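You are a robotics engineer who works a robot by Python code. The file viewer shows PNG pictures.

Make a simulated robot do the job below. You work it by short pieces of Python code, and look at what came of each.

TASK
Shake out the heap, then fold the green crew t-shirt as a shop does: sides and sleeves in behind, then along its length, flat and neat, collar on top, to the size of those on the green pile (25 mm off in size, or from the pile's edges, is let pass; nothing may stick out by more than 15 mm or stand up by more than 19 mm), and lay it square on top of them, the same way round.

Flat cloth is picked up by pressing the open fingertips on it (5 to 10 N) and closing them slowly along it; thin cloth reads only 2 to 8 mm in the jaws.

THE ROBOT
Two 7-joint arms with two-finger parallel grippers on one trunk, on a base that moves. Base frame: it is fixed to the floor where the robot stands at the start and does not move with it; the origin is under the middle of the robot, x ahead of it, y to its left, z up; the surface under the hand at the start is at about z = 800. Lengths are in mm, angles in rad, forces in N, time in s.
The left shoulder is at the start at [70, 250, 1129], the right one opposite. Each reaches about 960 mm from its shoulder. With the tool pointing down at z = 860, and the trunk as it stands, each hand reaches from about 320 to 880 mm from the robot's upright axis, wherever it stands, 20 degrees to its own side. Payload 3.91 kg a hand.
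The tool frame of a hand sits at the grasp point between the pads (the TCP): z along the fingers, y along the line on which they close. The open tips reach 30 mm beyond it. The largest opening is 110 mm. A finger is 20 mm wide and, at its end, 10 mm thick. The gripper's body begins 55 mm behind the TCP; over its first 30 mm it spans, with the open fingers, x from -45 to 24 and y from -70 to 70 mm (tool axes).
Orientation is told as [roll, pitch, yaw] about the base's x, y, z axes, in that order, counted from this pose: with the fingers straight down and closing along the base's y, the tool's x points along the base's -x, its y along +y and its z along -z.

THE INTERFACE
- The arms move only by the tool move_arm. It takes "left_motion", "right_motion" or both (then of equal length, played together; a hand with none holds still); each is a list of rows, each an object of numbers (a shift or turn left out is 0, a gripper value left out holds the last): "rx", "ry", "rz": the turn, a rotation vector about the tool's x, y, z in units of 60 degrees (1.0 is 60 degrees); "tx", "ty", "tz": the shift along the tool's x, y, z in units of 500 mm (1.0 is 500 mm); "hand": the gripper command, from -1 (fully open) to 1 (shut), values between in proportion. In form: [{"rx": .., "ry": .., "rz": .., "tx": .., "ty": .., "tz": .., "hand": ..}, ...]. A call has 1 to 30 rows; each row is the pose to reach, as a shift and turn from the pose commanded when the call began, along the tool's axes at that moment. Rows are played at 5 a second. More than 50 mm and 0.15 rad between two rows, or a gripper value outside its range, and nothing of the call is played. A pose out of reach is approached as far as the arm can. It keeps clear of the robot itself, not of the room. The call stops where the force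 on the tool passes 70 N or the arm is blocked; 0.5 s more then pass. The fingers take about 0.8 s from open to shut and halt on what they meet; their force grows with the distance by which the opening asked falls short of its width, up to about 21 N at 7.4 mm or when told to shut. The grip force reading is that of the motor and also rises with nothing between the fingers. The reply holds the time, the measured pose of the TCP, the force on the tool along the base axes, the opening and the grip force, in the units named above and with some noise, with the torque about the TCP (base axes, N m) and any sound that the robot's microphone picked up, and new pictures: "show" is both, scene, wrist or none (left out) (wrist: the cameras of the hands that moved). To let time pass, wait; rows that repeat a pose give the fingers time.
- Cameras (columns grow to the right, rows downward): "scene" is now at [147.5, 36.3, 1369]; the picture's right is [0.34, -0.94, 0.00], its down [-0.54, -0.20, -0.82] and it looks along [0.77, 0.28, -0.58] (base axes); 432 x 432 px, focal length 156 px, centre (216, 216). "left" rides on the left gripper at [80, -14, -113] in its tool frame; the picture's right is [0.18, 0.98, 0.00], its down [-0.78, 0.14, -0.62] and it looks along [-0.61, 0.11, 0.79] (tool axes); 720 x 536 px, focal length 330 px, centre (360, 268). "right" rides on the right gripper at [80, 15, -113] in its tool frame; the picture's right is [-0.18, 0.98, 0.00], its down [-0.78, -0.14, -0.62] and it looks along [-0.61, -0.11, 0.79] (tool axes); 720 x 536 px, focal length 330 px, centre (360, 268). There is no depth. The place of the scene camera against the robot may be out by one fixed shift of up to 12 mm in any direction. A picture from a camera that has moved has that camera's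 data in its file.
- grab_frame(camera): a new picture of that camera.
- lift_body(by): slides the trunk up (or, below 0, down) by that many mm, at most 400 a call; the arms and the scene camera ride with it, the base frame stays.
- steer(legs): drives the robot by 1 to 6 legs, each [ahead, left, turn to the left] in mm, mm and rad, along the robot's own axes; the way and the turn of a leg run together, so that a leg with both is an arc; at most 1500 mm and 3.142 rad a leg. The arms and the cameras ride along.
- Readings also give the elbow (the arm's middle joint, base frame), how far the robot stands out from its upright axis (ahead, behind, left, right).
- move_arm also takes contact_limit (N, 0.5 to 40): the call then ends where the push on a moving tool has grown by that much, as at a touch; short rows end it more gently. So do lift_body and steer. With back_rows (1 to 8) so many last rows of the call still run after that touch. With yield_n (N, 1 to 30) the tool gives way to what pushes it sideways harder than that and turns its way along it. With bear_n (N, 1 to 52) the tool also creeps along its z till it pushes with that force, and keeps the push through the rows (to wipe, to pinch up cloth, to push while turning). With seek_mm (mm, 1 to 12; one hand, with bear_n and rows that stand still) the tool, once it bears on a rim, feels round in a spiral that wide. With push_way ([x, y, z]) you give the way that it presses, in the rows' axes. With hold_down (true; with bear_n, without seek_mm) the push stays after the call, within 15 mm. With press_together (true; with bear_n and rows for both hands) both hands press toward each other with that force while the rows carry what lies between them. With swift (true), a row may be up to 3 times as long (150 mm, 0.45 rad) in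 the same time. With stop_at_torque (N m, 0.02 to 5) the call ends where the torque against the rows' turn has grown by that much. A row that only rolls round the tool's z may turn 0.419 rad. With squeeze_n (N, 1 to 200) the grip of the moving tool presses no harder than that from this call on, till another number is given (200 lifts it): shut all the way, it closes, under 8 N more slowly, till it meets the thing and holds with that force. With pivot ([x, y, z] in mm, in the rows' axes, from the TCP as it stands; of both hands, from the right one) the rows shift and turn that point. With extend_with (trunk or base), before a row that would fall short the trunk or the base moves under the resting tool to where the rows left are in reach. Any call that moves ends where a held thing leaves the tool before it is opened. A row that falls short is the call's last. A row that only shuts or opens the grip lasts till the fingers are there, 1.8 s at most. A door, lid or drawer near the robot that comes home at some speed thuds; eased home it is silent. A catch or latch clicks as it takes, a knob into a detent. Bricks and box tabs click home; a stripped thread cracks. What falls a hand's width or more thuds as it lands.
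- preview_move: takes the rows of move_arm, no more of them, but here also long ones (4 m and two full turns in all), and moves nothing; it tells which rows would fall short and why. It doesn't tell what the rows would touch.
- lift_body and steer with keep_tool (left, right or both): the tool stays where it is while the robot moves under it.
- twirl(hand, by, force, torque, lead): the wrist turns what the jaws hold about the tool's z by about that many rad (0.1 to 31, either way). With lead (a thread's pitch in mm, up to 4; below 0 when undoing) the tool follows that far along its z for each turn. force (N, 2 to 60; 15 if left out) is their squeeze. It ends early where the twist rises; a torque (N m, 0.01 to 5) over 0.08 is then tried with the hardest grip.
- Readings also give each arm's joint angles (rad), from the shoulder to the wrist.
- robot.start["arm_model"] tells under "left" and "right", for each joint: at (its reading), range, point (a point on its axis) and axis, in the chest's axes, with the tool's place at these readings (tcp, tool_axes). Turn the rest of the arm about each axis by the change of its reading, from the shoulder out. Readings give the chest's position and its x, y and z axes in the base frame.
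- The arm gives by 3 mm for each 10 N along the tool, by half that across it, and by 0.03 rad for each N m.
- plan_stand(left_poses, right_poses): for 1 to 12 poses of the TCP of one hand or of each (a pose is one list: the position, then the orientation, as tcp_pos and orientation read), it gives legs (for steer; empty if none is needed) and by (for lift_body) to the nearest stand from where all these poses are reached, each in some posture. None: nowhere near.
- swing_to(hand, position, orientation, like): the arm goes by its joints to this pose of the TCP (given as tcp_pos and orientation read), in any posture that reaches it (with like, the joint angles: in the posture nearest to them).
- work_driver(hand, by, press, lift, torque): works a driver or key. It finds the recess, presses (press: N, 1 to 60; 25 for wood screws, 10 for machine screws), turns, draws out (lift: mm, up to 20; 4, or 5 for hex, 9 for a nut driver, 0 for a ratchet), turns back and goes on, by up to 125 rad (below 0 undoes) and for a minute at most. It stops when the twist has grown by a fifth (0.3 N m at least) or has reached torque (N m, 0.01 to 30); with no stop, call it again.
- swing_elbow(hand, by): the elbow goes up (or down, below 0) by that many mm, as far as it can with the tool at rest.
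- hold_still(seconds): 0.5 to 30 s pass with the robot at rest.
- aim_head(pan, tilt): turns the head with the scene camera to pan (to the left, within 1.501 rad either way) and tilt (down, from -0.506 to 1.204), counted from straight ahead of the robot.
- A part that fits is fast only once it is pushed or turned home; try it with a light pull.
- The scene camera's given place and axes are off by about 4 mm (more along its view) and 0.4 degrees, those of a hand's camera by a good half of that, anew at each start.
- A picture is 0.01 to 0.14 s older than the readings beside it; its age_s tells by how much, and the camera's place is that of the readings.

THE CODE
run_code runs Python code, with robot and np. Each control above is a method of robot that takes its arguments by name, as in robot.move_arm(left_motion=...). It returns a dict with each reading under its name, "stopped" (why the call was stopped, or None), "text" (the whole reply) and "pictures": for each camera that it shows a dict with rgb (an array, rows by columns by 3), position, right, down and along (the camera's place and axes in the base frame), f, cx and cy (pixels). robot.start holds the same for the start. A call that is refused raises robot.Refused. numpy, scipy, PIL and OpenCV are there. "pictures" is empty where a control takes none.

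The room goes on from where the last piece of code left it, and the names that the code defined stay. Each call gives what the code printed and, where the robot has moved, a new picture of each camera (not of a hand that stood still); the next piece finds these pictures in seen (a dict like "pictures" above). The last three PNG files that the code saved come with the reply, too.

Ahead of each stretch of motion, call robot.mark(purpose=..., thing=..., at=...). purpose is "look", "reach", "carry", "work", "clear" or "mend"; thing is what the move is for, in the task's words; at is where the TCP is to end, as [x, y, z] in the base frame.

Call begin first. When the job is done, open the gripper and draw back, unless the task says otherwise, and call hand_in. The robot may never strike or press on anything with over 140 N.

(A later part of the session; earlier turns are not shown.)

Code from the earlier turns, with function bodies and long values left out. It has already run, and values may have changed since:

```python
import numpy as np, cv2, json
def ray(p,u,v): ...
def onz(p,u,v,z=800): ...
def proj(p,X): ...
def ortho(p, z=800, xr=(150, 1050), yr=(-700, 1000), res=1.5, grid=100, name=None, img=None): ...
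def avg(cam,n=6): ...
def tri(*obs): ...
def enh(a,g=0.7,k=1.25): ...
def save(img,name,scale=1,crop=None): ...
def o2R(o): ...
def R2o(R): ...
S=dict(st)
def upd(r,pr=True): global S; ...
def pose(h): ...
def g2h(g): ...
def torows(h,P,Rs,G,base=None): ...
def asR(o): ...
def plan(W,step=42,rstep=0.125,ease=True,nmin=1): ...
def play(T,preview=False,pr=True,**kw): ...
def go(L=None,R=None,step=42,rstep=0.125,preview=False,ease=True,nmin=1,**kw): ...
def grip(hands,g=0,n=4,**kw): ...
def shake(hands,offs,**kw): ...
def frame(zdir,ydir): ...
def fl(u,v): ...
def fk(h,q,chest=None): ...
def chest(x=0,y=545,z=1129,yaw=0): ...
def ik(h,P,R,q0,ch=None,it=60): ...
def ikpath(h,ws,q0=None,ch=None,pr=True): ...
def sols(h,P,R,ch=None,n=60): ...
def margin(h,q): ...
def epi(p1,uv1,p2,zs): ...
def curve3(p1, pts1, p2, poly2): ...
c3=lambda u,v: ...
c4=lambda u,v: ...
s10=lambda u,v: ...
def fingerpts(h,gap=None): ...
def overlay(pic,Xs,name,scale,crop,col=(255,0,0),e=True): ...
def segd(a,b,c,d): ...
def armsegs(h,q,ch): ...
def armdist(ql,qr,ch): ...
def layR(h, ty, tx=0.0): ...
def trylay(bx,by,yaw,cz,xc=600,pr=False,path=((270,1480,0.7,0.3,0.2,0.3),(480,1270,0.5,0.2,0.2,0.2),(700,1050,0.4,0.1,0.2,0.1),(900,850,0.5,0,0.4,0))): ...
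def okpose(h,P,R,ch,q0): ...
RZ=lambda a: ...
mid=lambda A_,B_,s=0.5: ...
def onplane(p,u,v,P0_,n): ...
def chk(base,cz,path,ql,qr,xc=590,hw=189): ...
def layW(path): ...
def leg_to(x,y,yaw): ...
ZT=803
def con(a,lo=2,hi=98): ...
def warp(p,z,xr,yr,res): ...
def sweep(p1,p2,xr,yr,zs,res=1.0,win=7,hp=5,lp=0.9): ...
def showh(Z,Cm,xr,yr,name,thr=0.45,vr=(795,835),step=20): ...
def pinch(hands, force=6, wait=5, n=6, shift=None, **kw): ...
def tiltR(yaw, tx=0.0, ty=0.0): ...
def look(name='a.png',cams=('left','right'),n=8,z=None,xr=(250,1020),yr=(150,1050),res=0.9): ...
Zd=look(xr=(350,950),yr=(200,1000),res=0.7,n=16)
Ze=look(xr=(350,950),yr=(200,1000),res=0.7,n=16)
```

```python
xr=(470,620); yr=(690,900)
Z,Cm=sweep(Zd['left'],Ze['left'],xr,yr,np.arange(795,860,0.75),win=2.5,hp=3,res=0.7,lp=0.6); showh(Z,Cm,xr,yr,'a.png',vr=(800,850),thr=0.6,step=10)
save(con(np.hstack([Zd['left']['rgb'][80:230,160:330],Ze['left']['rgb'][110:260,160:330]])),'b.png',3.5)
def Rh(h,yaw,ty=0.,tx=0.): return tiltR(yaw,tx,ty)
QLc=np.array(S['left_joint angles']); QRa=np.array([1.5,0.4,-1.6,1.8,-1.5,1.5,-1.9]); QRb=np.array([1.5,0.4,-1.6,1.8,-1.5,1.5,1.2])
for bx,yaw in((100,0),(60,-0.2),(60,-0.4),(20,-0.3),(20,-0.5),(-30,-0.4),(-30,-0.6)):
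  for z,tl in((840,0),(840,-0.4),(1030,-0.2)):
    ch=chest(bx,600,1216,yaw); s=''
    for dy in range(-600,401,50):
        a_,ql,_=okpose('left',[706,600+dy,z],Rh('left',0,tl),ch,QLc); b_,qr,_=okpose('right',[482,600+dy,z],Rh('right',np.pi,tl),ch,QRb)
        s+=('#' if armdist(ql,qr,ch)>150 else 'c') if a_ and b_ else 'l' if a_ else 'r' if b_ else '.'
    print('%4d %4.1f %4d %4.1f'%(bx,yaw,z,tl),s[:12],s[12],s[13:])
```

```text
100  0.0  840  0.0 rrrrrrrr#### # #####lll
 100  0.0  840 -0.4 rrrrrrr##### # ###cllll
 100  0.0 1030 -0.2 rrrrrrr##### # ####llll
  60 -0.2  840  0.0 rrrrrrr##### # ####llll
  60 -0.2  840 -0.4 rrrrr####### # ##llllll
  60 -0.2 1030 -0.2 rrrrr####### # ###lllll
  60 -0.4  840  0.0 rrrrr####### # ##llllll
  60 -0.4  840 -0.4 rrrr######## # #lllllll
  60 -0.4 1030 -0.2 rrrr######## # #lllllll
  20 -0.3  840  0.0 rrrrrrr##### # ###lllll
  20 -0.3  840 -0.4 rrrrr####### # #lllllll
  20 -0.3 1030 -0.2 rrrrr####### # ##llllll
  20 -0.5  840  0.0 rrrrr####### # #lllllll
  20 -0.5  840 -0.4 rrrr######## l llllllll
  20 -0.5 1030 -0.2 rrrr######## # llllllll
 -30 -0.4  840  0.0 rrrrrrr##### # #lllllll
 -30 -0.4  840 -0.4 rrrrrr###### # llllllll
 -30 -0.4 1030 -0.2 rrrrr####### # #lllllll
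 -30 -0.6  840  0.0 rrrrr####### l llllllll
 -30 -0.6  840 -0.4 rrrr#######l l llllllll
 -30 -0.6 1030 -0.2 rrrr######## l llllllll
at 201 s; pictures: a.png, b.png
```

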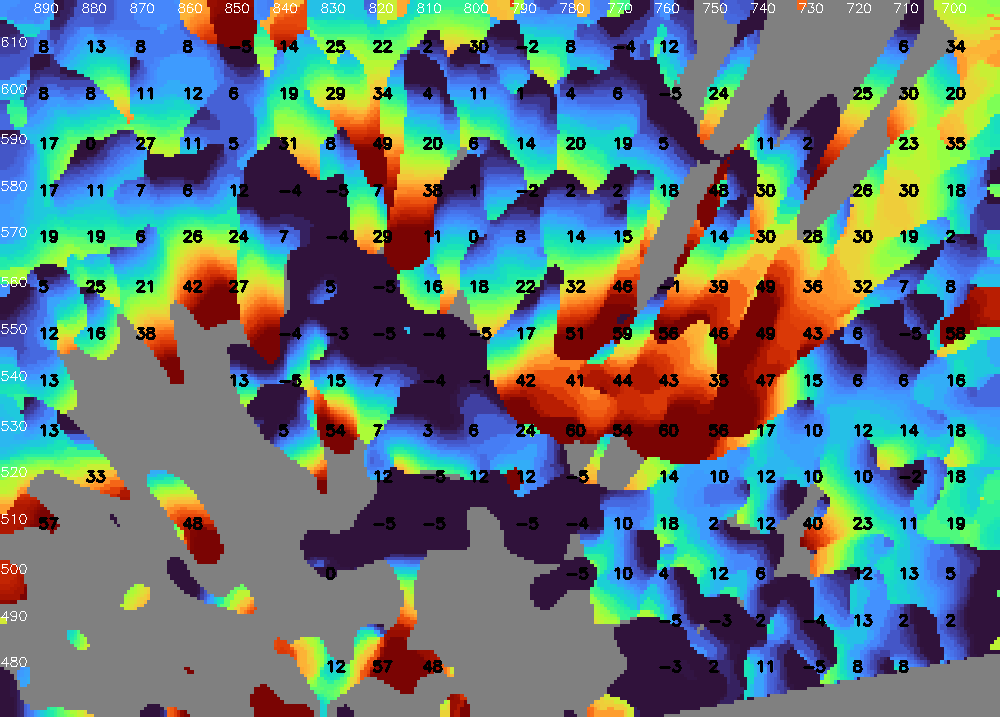

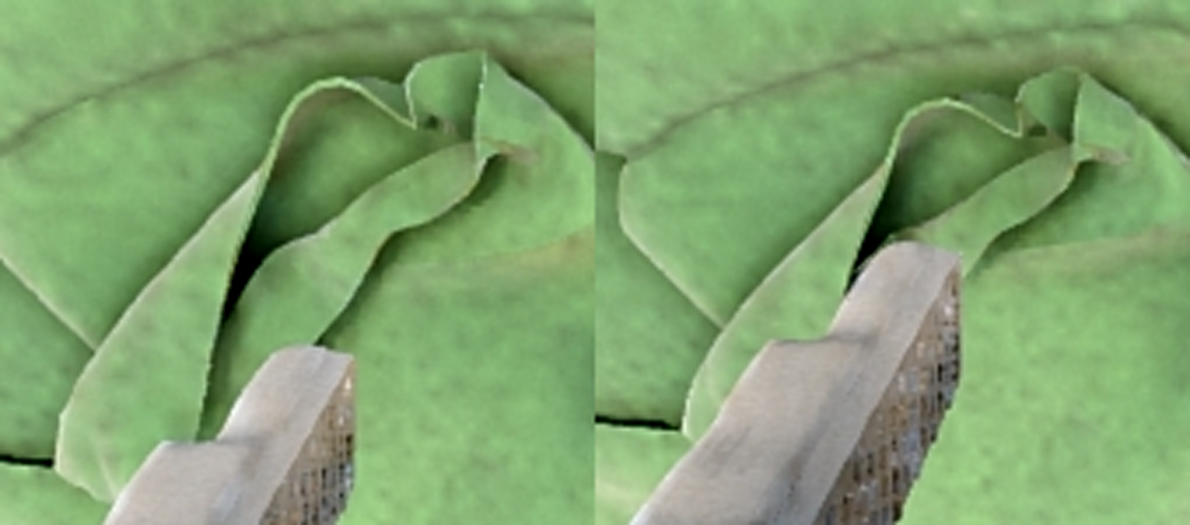

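```python
Rq=[0,0,0.75]
robot.mark(purpose='work',thing='smooth down the cuff of the green crew t-shirt',at=[546,748,842])
go(L=[([580,795,905],[0,0,0.6],50),([590,792,862],Rq,44)],step=30)
go(L=[([556,758,857],Rq,44),([546,748,842],Rq,44)],step=10)
robot.mark(purpose='clear',thing='green crew t-shirt',at=[560,740,970])
go(L=[([542,744,880],Rq,44),([560,740,975],[0,0,0.2],44)],step=35)
Zf=look(xr=(350,950),yr=(200,1000),res=0.7,n=16)
ortho(Zf['left'],z=ZT+16,xr=(420,780),yr=(600,980),res=0.4,grid=50,img=con(Zf['left']['rgb']),name='b.png');
```

```text
t 203.3 stopped: None
  left [591.2, 792.5, 860.9] [0.0, 0.004, 0.754] F [0.1, -0.3, 0.1] gap 45.2 gf 0.1 q [0.993, 0.941, -1.314, 1.997, 1.18, -1.508, 1.78] elb [380.8, 1099.0, 1082.9]
  right [559.5, 300.3, 978.1] [0.0, -0.003, -1.573] F [0.2, -0.2, 0.1] gap 39.8 gf 0.0 q [1.449, 0.986, -1.566, 2.183, -1.686, 1.532, -0.372] elb [401.9, -36.0, 1187.1]
  base [99.9, 537.3, 0.002] chest [101.1, 537.4, 1215.6] []
t 205.4 stopped: None
  left [545.8, 747.5, 842.5] [-0.005, -0.007, 0.754] F [0.7, 0.3, 1.6] gap 43.2 gf 0.0 q [0.932, 0.883, -1.351, 2.105, 1.075, -1.524, 1.943] elb [387.0, 1083.2, 1058.9]
  right [559.5, 300.2, 978.1] [0.0, -0.003, -1.573] F [0.0, -0.1, 0.3] gap 39.8 gf 0.1 q [1.449, 0.986, -1.566, 2.182, -1.686, 1.532, -0.372] elb [401.9, -36.0, 1187.1]
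  base [99.9, 537.3, 0.002] chest [100.9, 537.2, 1215.6] []
t 207.9 stopped: None
  left [560.9, 740.0, 974.4] [0.004, 0.002, 0.196] F [0.0, -0.3, -0.1] gap 43.2 gf 0.1 q [1.175, 0.871, -1.257, 2.169, 1.363, -1.717, 1.44] elb [421.0, 1081.1, 1117.0]
  right [559.5, 300.1, 978.0] [0.0, -0.003, -1.573] F [-0.1, -0.3, 0.2] gap 39.8 gf 0.0 q [1.447, 0.986, -1.566, 2.183, -1.688, 1.531, -0.372] elb [402.0, -35.9, 1188.0]
  base [99.9, 537.3, 0.002] chest [101.1, 537.1, 1216.0] []
at 208 s; pictures: scene, left, a.png, b.png
```

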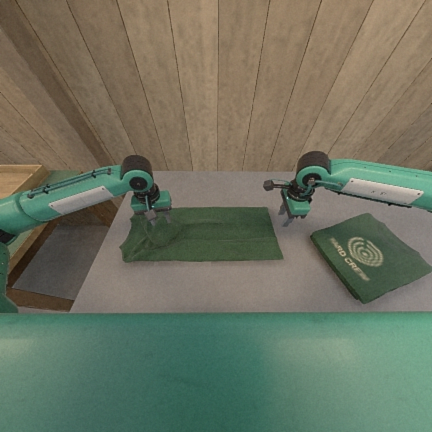

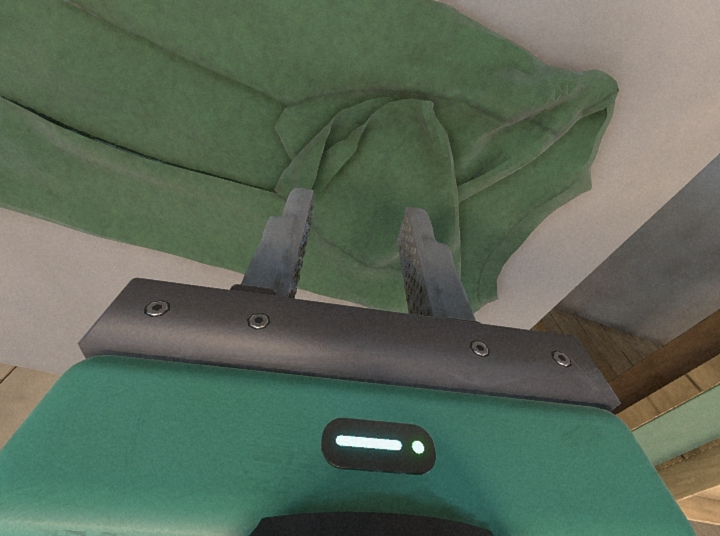

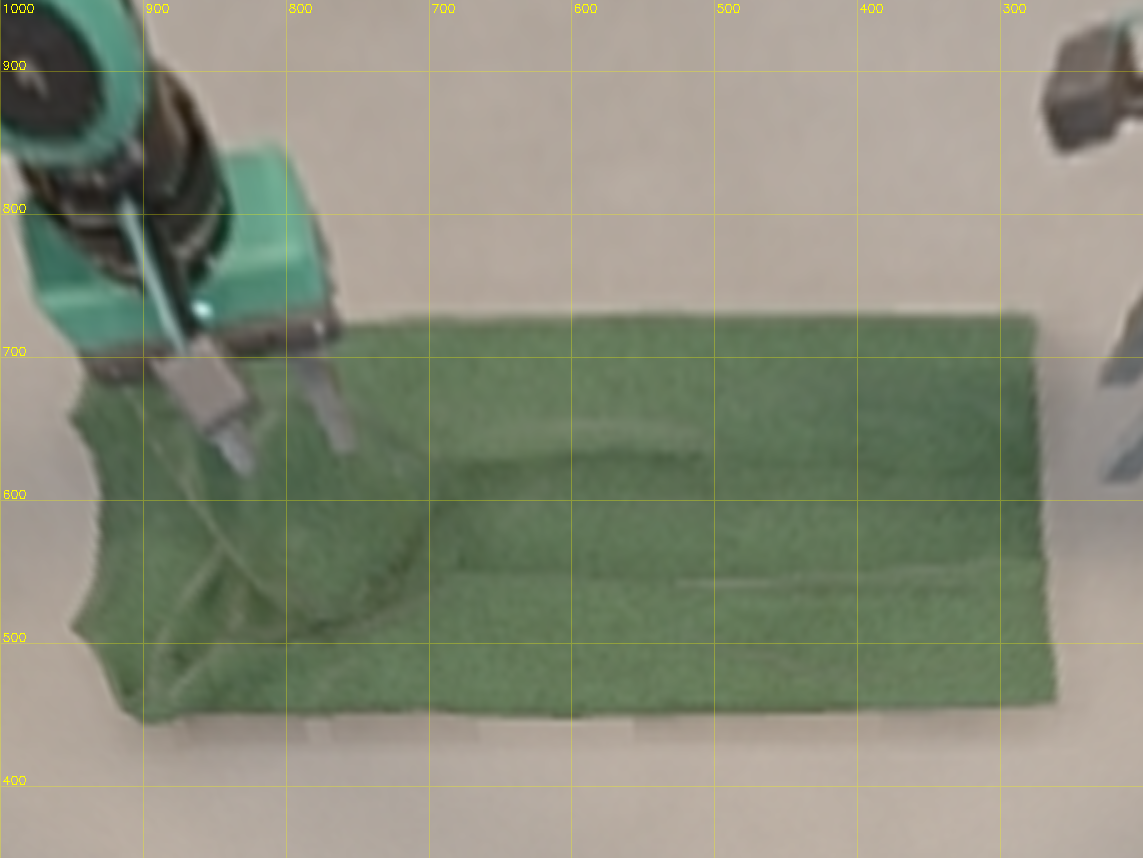

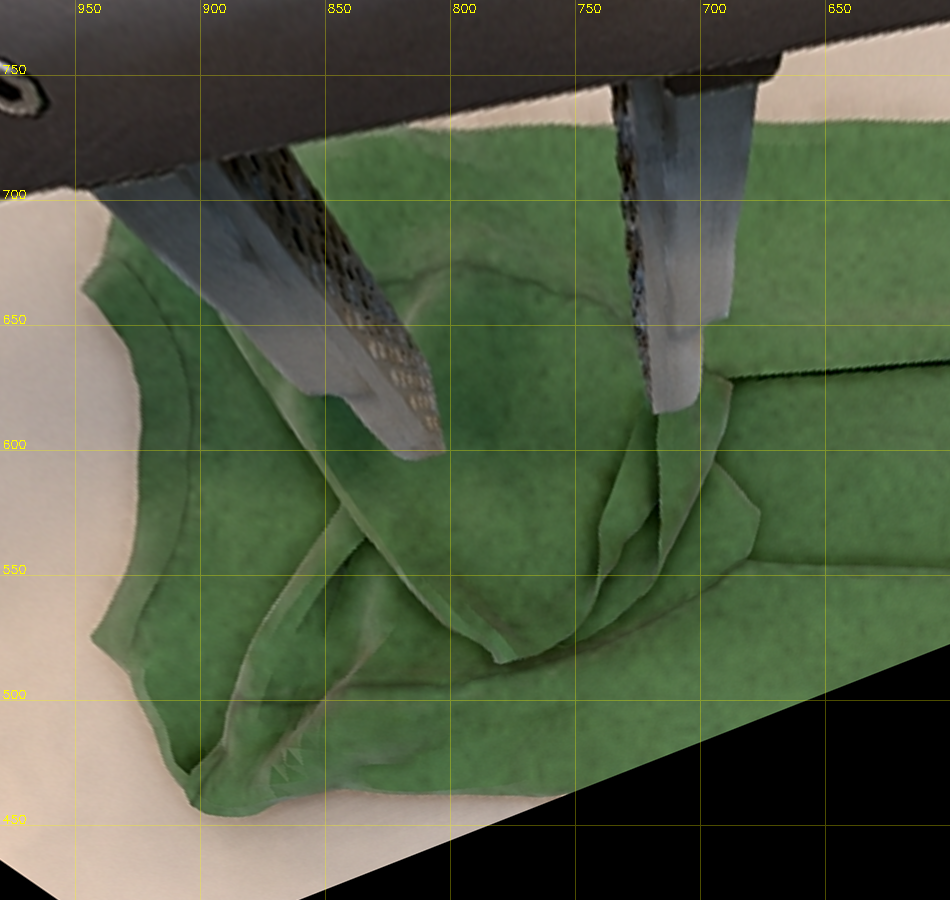

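```python
go(L=[([700,520,980],[0,0,0],40),([702,300,900],[0,0,0],40),([702,290,840],[0,0,0],40)],R=[([490,260,970],[0,0,-0.7],40),([497,285,900],[0,0,0],40),([497,280,835],[0,0,0],40)],preview=True)
QRa=ikpath('right',[([497,285,900],[0,0,0])])
for bx,by,yaw,cz in((100,537,0,1216),(100,480,0,1216),(100,537,-0.15,1216),(90,500,-0.1,1216)):
    ch=chest(bx,by,cz,yaw); q,e1,r1,el=ik('left',[702,290,838],[0,0,0],QLc,ch,100); print(bx,by,yaw,q.round(2),round(e1))
for bx,by,yaw,cz in((100,700,0,1216),(80,740,0,1216),(60,760,0,1216),(60,760,-0.1,1216)):
    ch=chest(bx,by,cz,yaw)
    for y,tl in((915,-0.4),(925,0),(925,-0.15)):
        ql,e1,r1,el=ik('left',[702,y,845],tiltR(0,0,tl),QLc,ch,100); qr,e2,r2,er=ik('right',[497,y,840],tiltR(0,0,tl),QRa,ch,100); print(bx,by,yaw,tl,qr.round(2),round(e1),round(e2),round(armdist(ql,qr,ch)))
```

```text
16 rows; left hand would fall short: row 15, 16 (row 15: the arm would meet the robot's body; short by 28.0 mm and 0.0 rad; the last pose is in reach with the trunk moved by -50.0 mm; with extend_with the robot looks for a place from which the rows are in reach)
right [497 285 900] [0. 0. 0.] q [ 1.35  1.06 -1.74  2.3  -1.89  1.38 -1.87] err 0.0 0.0 elb [ 372.  -56. 1166.]
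100 537 0 [ 1.23 -0.38 -1.57  0.59  1.28 -1.39  1.05] 46
100 480 0 [ 1.15 -0.24 -1.43  0.88  1.11 -1.5   1.11] 0
100 537 -0.15 [ 1.16 -0.19 -1.4   0.86  1.11 -1.49  1.18] 0
90 500 -0.1 [ 1.16 -0.17 -1.4   0.9   1.11 -1.5   1.15] 0
100 700 0 -0.4 [ 1.04 -0.38 -1.6   1.17 -2.08  1.94 -1.56] 0 7 133
100 700 0 0 [ 1.19 -0.23 -1.71  1.43 -1.93  1.48 -1.44] 0 0 151
100 700 0 -0.15 [ 1.21 -0.31 -1.74  1.33 -1.88  1.59 -1.46] 0 0 144
80 740 0 -0.4 [ 1.25 -0.31 -1.8   1.28 -1.8   1.76 -1.49] 0 0 136
80 740 0 0 [ 1.21 -0.13 -1.71  1.51 -1.92  1.47 -1.46] 0 0 153
80 740 0 -0.15 [ 1.23 -0.2  -1.74  1.42 -1.87  1.58 -1.47] 0 0 147
60 760 0 -0.4 [ 1.27 -0.26 -1.8   1.3  -1.8   1.75 -1.53] 0 0 134
60 760 0 0 [ 1.22 -0.08 -1.7   1.52 -1.91  1.46 -1.5 ] 0 0 151
60 760 0 -0.15 [ 1.24 -0.15 -1.73  1.43 -1.87  1.57 -1.51] 0 0 145
60 760 -0.1 -0.4 [ 1.25 -0.37 -1.81  1.21 -1.82  1.76 -1.6 ] 0 0 142
60 760 -0.1 0 [ 1.21 -0.18 -1.71  1.44 -1.91  1.46 -1.58] 0 0 158
60 760 -0.1 -0.15 [ 1.23 -0.26 -1.74  1.35 -1.87  1.58 -1.58] 0 0 152
at 208 s; pictures: scene
```

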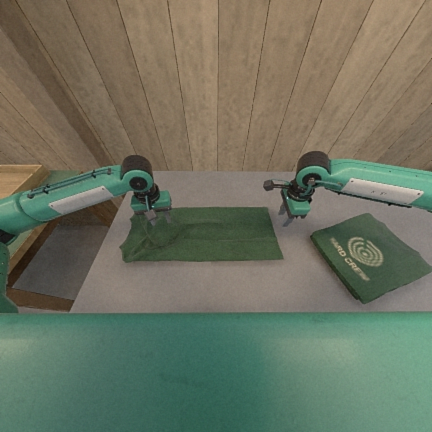

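```python
for bx,by,yaw,cz in((50,460,-0.1,1216),(50,440,-0.1,1216),(50,460,-0.15,1216),(50,460,-0.1,1160),(50,480,-0.15,1160)):
    ch=chest(bx,by,cz,yaw); q,e1,r1,el=ik('left',[702,290,838],[0,0,0],QLc,ch,100)
    ch=chest(bx,755,cz,yaw); ql,e2,r1,el=ik('left',[702,925,845],tiltR(0,0,-0.35),QLc,ch,100); qr,e3,r2,er=ik('right',[497,925,840],tiltR(0,0,-0.35),QRa,ch,100)
    print(bx,by,yaw,cz,q.round(2),round(e1),'|',qr.round(2),round(e2),round(e3),round(armdist(ql,qr,ch)))
robot.mark(purpose='reach',thing='hem corners of the green crew t-shirt',at=[497,280,930])
upd(robot.steer(legs=[leg_to(55,445,-0.1)]))
Lw=[([700,450,985],[0,0,0],40),([702,290,935],[0,0,0],40)]; Rw=[([490,250,965],[0,0,-0.6],40),([497,280,930],[0,0,0],40)]
r=go(L=Lw,R=Rw,preview=True)
go(L=Lw+[([702,290,836],[0,0,0],40)],R=Rw+[([497,280,830],[0,0,0],40)],preview=True)
if 'every row' in r['text']:
    go(L=Lw,R=Rw)
    H1={c:avg(c,12) for c in('left','right','scene')}
    o1=ortho(H1['left'],z=812,xr=(600,800),yr=(220,400),res=0.3,grid=20,img=con(H1['left']['rgb']))
    o2=ortho(H1['right'],z=807,xr=(400,600),yr=(220,400),res=0.3,grid=20,img=enh(H1['right']['rgb'],0.6,1.25))
    save(np.hstack([o1,o2]),'b.png')
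```

```text
50 460 -0.1 1216 [ 1.18 -0.11 -1.38  0.86  1.13 -1.48  1.05] 0 | [ 1.23 -0.38 -1.78  1.16 -1.86  1.73 -1.64] 0 0 139
50 440 -0.1 1216 [ 1.17 -0.05 -1.38  0.93  1.13 -1.49  1.06] 0 | [ 1.23 -0.38 -1.78  1.16 -1.86  1.73 -1.64] 0 0 139
50 460 -0.15 1216 [ 1.17 -0.03 -1.38  0.94  1.13 -1.49  1.09] 0 | [ 1.03 -0.38 -1.57  1.12 -2.17  1.9  -1.76] 0 26 146
50 460 -0.1 1160 [ 1.25 -0.08 -1.36  0.94  1.18 -1.56  1.09] 0 | [ 1.35 -0.37 -1.75  1.23 -1.74  1.77 -1.6 ] 0 0 141
50 480 -0.15 1160 [ 1.25 -0.06 -1.36  0.94  1.18 -1.56  1.12] 0 | [ 1.17 -0.38 -1.57  1.19 -2.01  1.93 -1.7 ] 0 23 145
t 209.7 stopped: None
  left [533.3, 599.0, 973.8] [0.003, 0.002, 0.094] F [0.3, 0.1, 0.0] gap 43.2 gf 0.0 q [1.175, 0.873, -1.258, 2.169, 1.361, -1.716, 1.44] elb [428.9, 952.1, 1116.9]
  right [487.4, 161.3, 978.1] [0.0, -0.003, -1.674] F [-0.4, 0.2, 0.4] gap 39.8 gf 0.0 q [1.447, 0.986, -1.566, 2.183, -1.688, 1.531, -0.372] elb [297.0, -157.1, 1187.0]
  base [52.1, 447.3, -0.1] chest [56.0, 443.4, 1216.2] []
15 rows; every row is in reach
18 rows; every row is in reach
t 213.8 stopped: None
  left [702.6, 289.8, 935.5] [0.0, 0.002, 0.003] F [0.3, -0.1, 0.2] gap 40.3 gf 0.1 q [1.299, -0.014, -1.351, 1.068, 1.223, -1.627, 1.148] elb [528.1, 620.1, 1114.0]
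  right [497.2, 279.0, 930.1] [0.0, 0.002, -0.002] F [-0.4, 0.1, 0.1] gap 39.8 gf 0.1 q [1.417, 0.661, -1.67, 2.101, -1.777, 1.468, -1.787] elb [394.1, -74.2, 1165.0]
  base [52.1, 447.5, -0.1] chest [56.9, 442.0, 1216.3] []
at 214 s; pictures: scene, right, left, b.png
```

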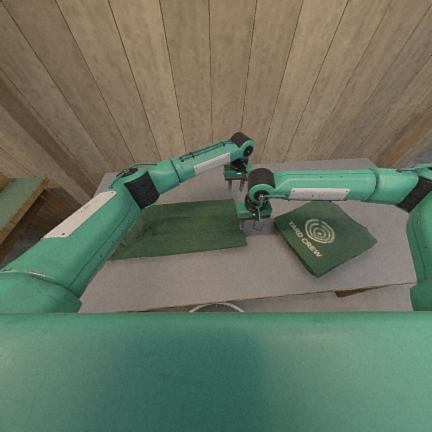

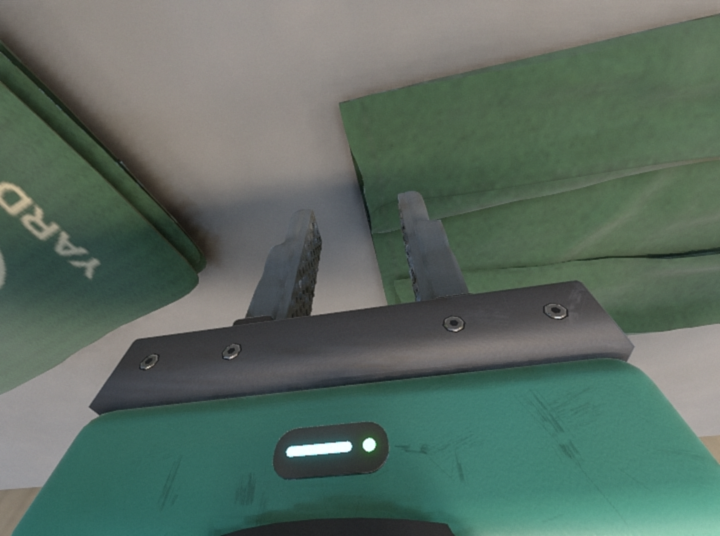

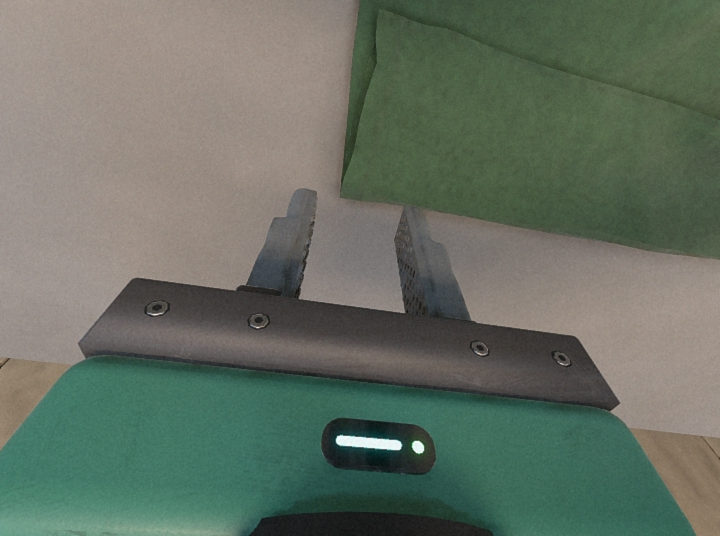

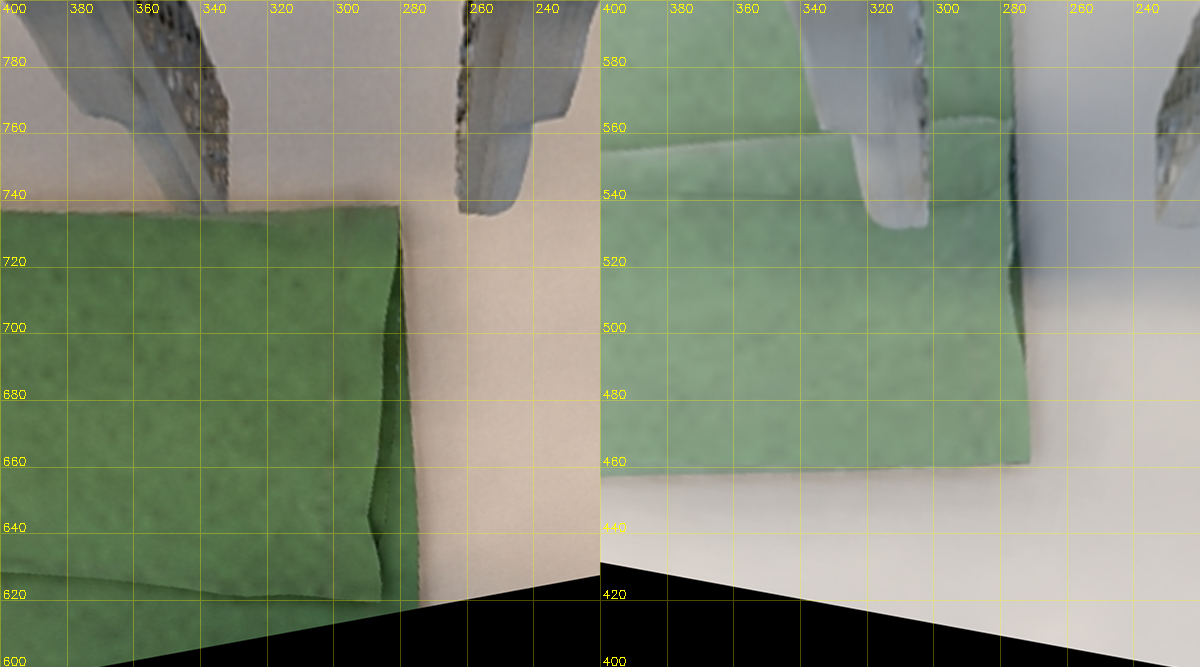

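```python
Rp=tiltR(0,0,0.09)
robot.mark(purpose='reach',thing='hem corners of the green crew t-shirt',at=[497,281,832])
go(L=[([701,288,845],Rp,40)],R=[([497,281,839],Rp,40)],step=28)
r=pinch(['left','right'],5,wait=4,n=7,shift={'left':1,'right':1})
H2={c:avg(c,6) for c in('left','right')}
save(np.hstack([con(H2['left']['rgb'][0:320,220:500]),con(H2['right']['rgb'][0:320,220:500])]),'b.png',2.4)
```

```text
t 215.9 stopped: None
  left [701.2, 287.8, 844.6] [0.089, 0.002, -0.002] F [0.2, -0.2, 0.4] gap 40.3 gf 0.1 q [1.22, -0.093, -1.456, 0.901, 1.164, -1.545, 1.094] elb [512.1, 590.9, 1082.0]
  right [497.2, 282.4, 840.1] [0.087, 0.002, 0.0] F [-0.5, -0.4, 0.1] gap 39.8 gf 0.1 q [1.276, 0.668, -1.749, 2.016, -1.922, 1.271, -1.841] elb [381.0, -75.0, 1118.0]
  base [52.1, 447.5, -0.1] chest [56.7, 441.8, 1215.8] []
t 223.3 stopped: None
  left [700.2, 305.2, 837.9] [0.092, -0.003, -0.002] F [0.4, -1.8, 4.8] gap 6.5 gf 5.8 q [1.204, -0.045, -1.456, 0.958, 1.15, -1.545, 1.105] elb [514.1, 609.2, 1076.1]
  right [497.7, 300.1, 831.6] [0.093, -0.004, 0.0] F [-0.2, -1.4, 4.8] gap 7.5 gf 5.4 q [1.258, 0.623, -1.751, 1.993, -1.943, 1.265, -1.813] elb [391.0, -61.0, 1109.0]
  base [52.1, 447.5, -0.1] chest [55.8, 441.9, 1216.0] []
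at 223 s; pictures: scene, right, left, b.png
```

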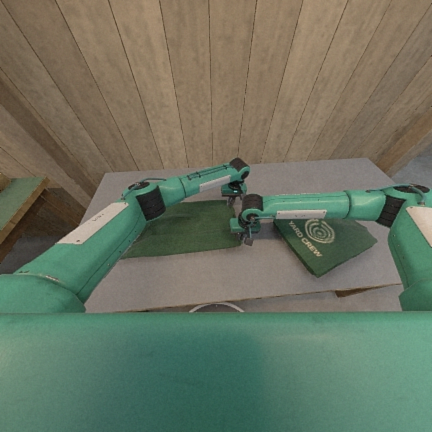

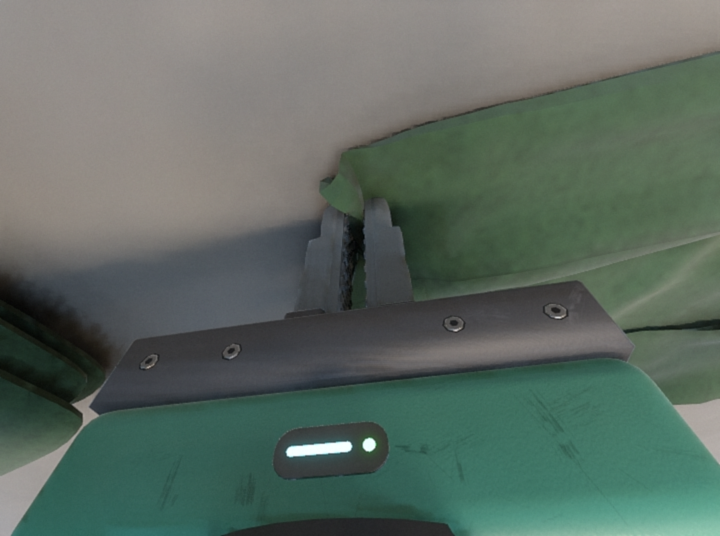

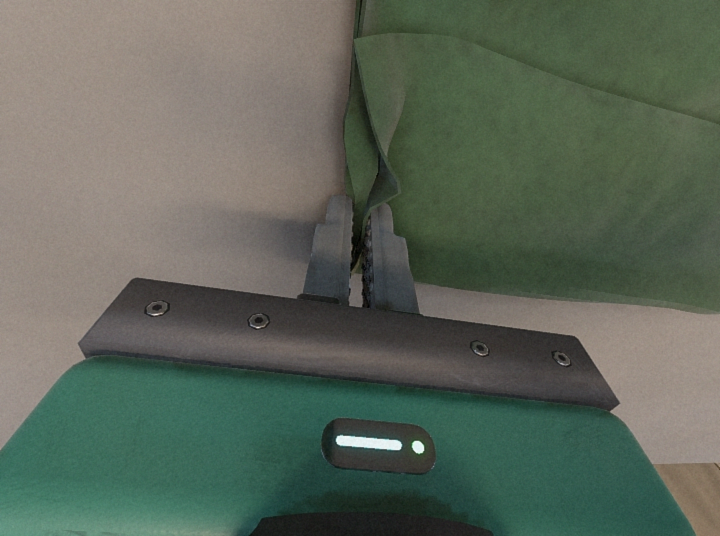

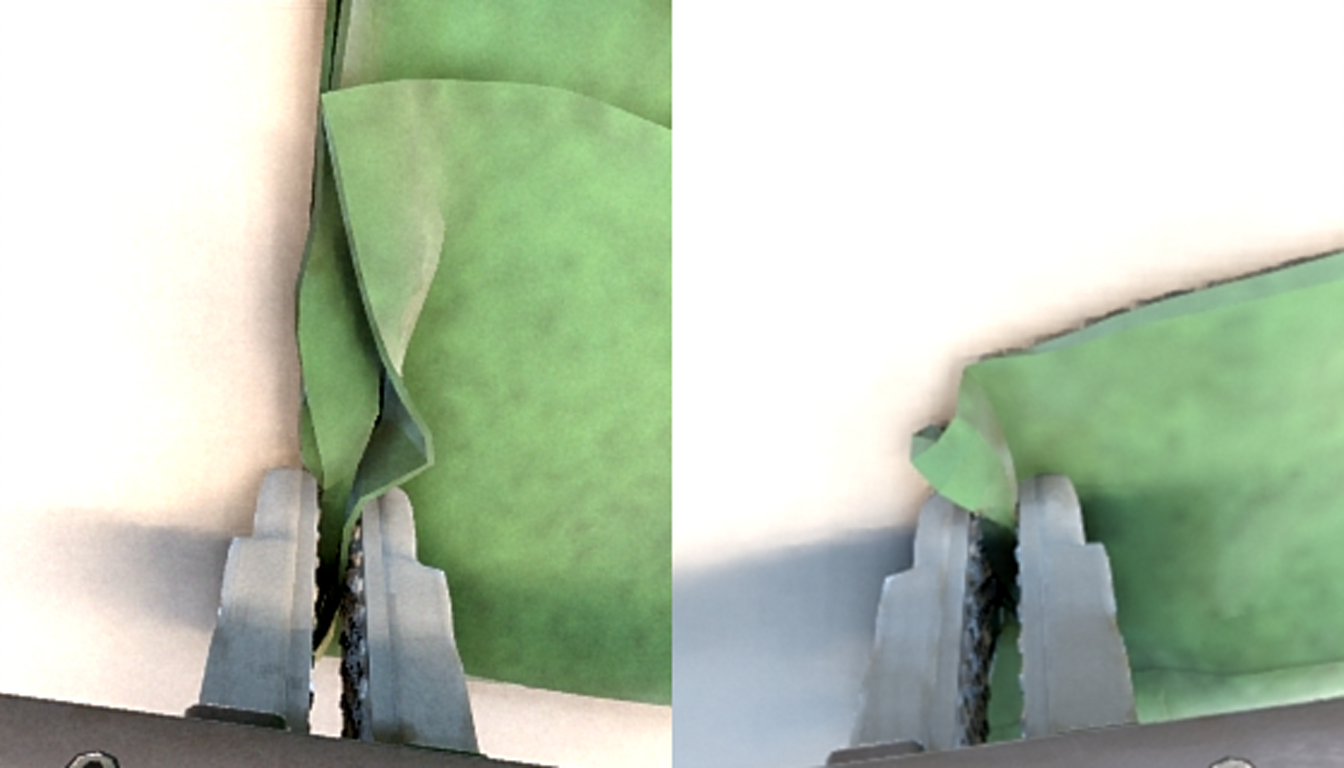

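```python
grip(['left','right'],0,2)
robot.mark(purpose='work',thing='fold the green crew t-shirt along its length',at=[497,520,1025])
def both(path,xl=701,xr_=497,dz=6,dy=4,**kw):
    return go(L=[([xl,y+dy,z+dz],tiltR(0,0,t),0) for y,z,t in path],R=[([xr_,y,z],tiltR(0,0,t),0) for y,z,t in path],**kw)
pth=[(315,868,0.05),(395,960,0),(520,1025,-0.05)]
r=both(pth,preview=True,step=26)
if 'every row' in r['text']:
    both(pth,step=26)
    H3={c:avg(c,6) for c in('left','right','scene')}
    save(enh(H3['scene']['rgb']),'a.png',6,(90,150,290,290))
```

```text
t 223.8 stopped: None
  left [700.2, 305.2, 837.9] [0.092, -0.003, -0.002] F [0.4, -2.0, 4.9] gap 6.5 gf 5.6 q [1.204, -0.045, -1.456, 0.958, 1.15, -1.545, 1.105] elb [514.1, 609.2, 1076.1]
  right [497.7, 300.1, 831.6] [0.093, -0.004, 0.0] F [-0.4, -1.5, 4.7] gap 7.5 gf 4.8 q [1.258, 0.623, -1.751, 1.993, -1.943, 1.265, -1.813] elb [391.0, -61.0, 1109.0]
  base [52.1, 447.5, -0.1] chest [55.8, 441.9, 1216.0] []
13 rows; every row is in reach
t 227.6 stopped: None
  left [701.7, 525.4, 1028.3] [-0.051, 0.0, 0.0] F [-0.3, 0.0, -0.1] gap 6.5 gf 5.6 q [1.333, 0.552, -1.213, 1.583, 1.388, -1.756, 1.079] elb [507.0, 842.9, 1141.1]
  right [496.0, 521.4, 1021.9] [-0.047, 0.004, 0.003] F [0.1, 0.1, 0.2] gap 7.5 gf 5.2 q [1.539, 0.019, -1.546, 1.758, -1.597, 1.646, -1.511] elb [494.9, 159.0, 1203.8]
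  base [52.1, 447.5, -0.1] chest [57.0, 444.4, 1216.0] []
at 228 s; pictures: scene, right, left, a.png
```

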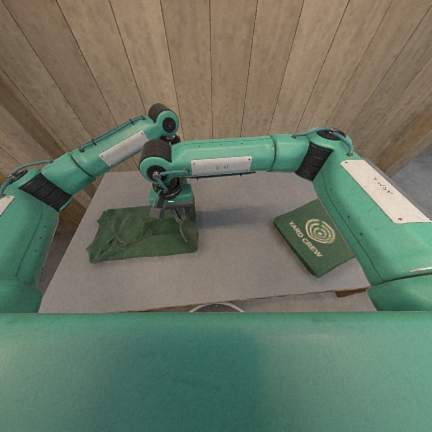

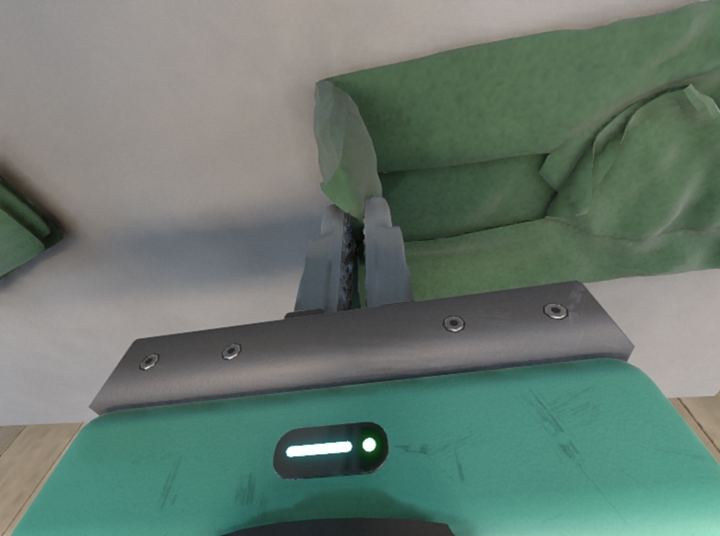

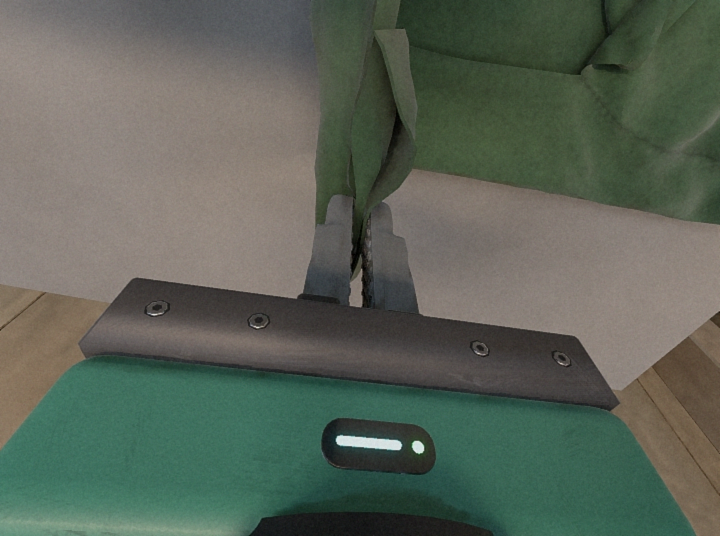

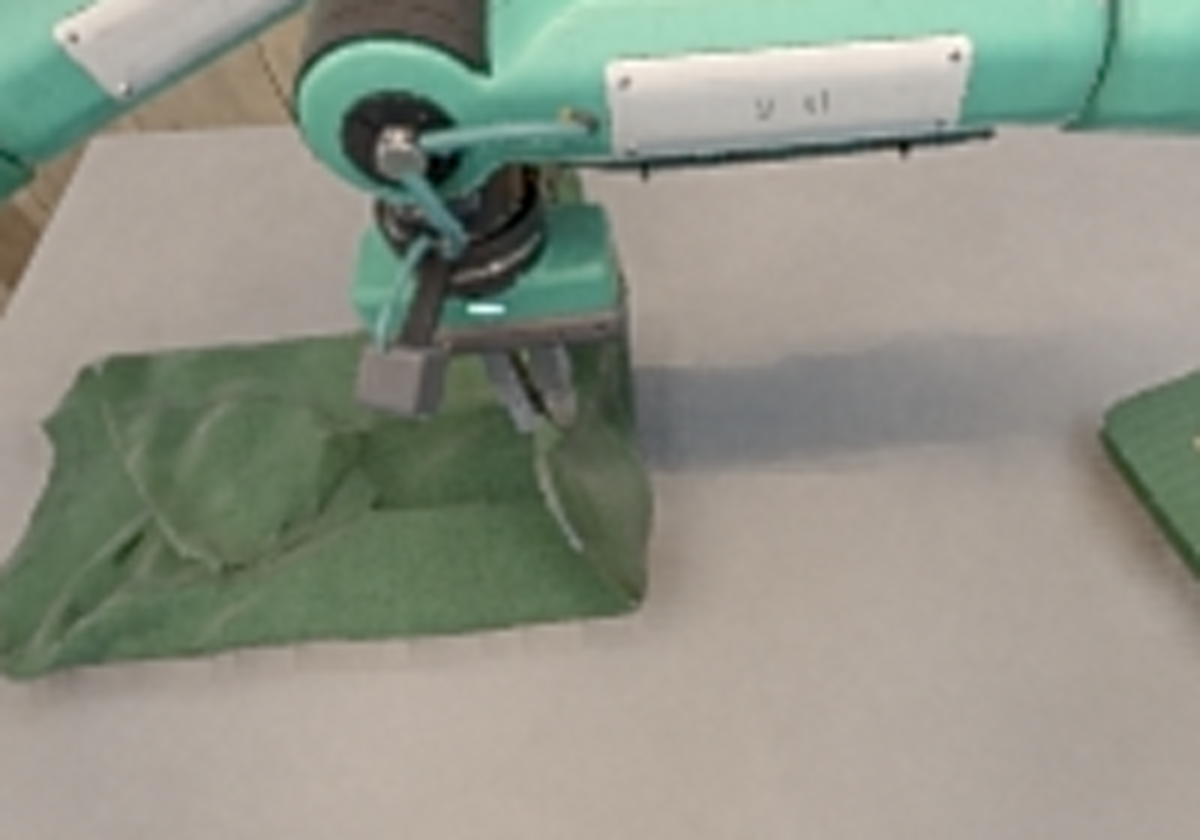

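```python
robot.mark(purpose='work',thing='fold the green crew t-shirt along its length',at=[496,806,1022])
upd(robot.steer(legs=[leg_to(52,733,-0.1)]))
H4={c:avg(c,6) for c in('left','right','scene')}
ortho(H4['scene'],z=ZT+8,xr=(350,950),yr=(400,1000),res=0.7,img=enh(H4['scene']['rgb']),name='a.png');
pth=[(858,945,-0.15),(888,885,-0.27),(897,858,-0.33)]
r=both(pth,preview=True,step=20)
```

```text
t 230.3 stopped: None
  left [701.5, 810.4, 1028.5] [-0.051, 0.0, 0.003] F [-0.2, -0.1, 0.1] gap 6.5 gf 5.1 q [1.333, 0.552, -1.213, 1.585, 1.388, -1.754, 1.08] elb [505.8, 1128.0, 1140.8]
  right [496.5, 805.8, 1022.0] [-0.056, 0.005, 0.009] F [-0.1, -0.6, 0.3] gap 7.8 gf 4.8 q [1.541, 0.016, -1.548, 1.752, -1.592, 1.653, -1.513] elb [496.1, 445.1, 1205.1]
  base [56.5, 722.7, -0.098] chest [57.4, 727.5, 1216.1] []
11 rows; every row is in reach
at 231 s; pictures: scene, right, left, a.png
```

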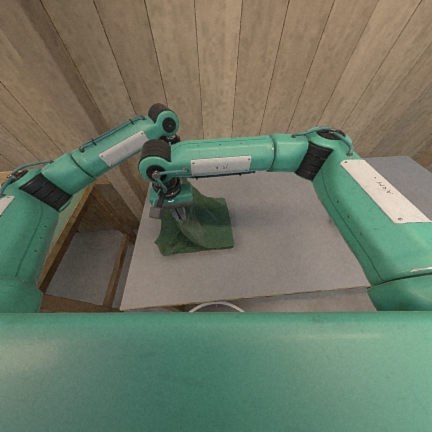

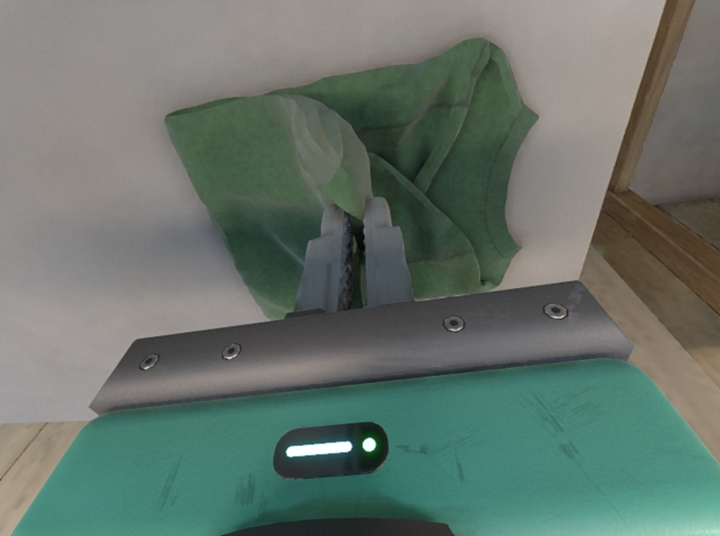

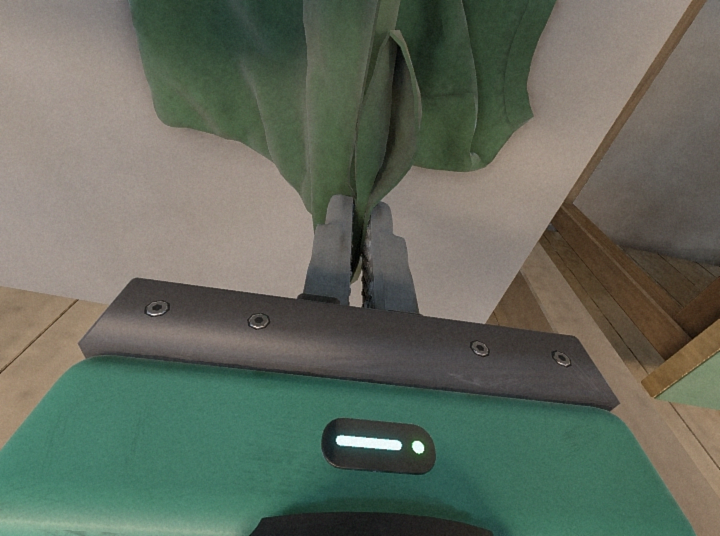

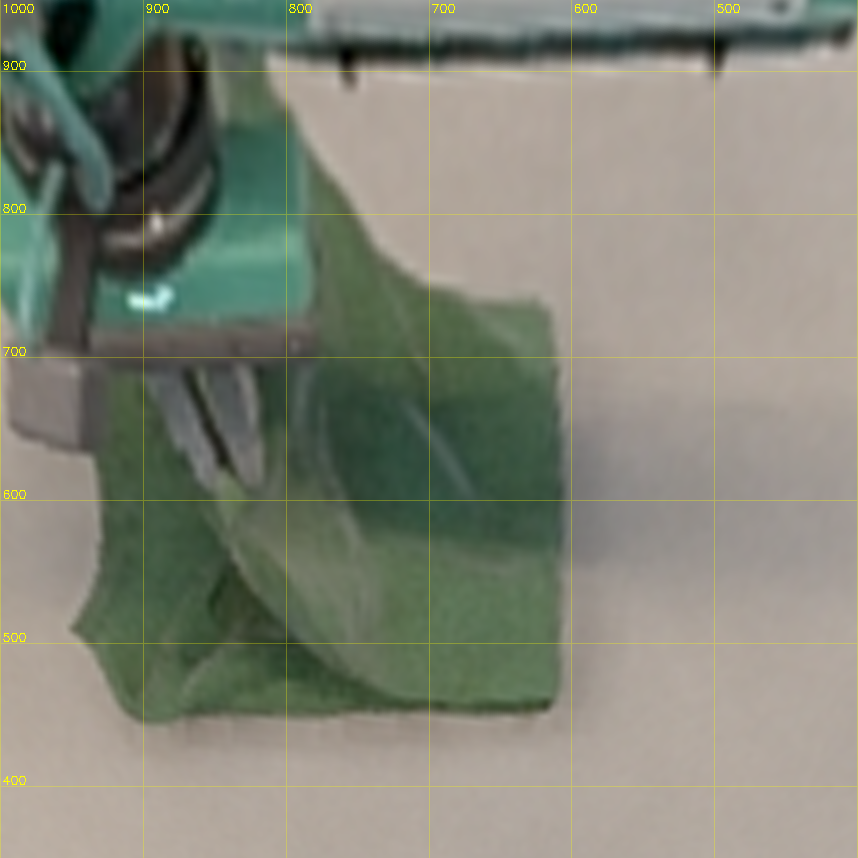

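```python
o1=ortho(H4['left'],z=815,xr=(420,780),yr=(580,980),res=0.6,grid=20,img=con(H4['left']['rgb']))
o2=ortho(H4['right'],z=809,xr=(420,780),yr=(580,980),res=0.6,grid=20,img=con(H4['right']['rgb']))
save(np.hstack([o1,o2]),'b.png',1.2)
```

```text
at 231 s; pictures: b.png
```

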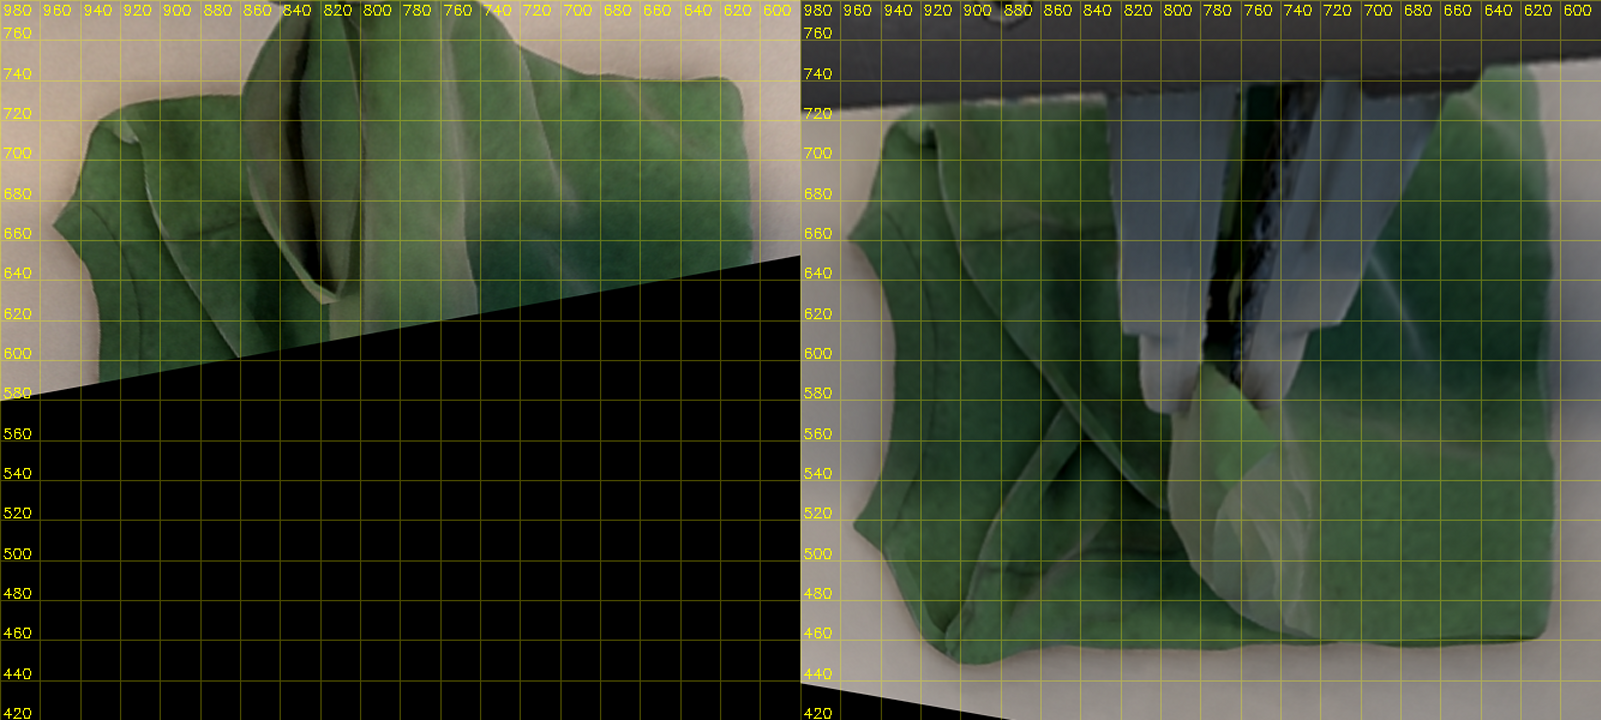

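```python
pth=[(858,945,-0.15),(890,885,-0.27),(902,853,-0.33)]
r=both(pth,preview=True,step=20)
if 'every row' in r['text']:
    robot.mark(purpose='work',thing='fold the green crew t-shirt along its length',at=[497,902,853])
    both(pth,step=20)
    H5={c:avg(c,8) for c in('left','right','scene')}
    ortho(H5['scene'],z=ZT+12,xr=(350,950),yr=(500,1000),res=0.7,img=enh(H5['scene']['rgb']),name='a.png');
```

```text
11 rows; every row is in reach
t 233.2 stopped: None
  left [701.2, 906.6, 859.0] [-0.326, 0.002, -0.001] F [0.0, 0.0, 0.2] gap 6.5 gf 4.3 q [0.99, 0.789, -1.159, 1.553, 1.408, -1.314, 0.749] elb [423.0, 1213.9, 1061.1]
  right [497.2, 901.9, 852.9] [-0.33, 0.002, -0.002] F [-0.1, -0.2, 0.5] gap 7.8 gf 5.0 q [1.347, -0.387, -1.852, 1.211, -1.71, 1.648, -1.592] elb [465.0, 605.1, 1130.1]
  base [56.5, 722.6, -0.098] chest [57.1, 729.2, 1215.5] []
at 233 s; pictures: scene, right, left, a.png
```

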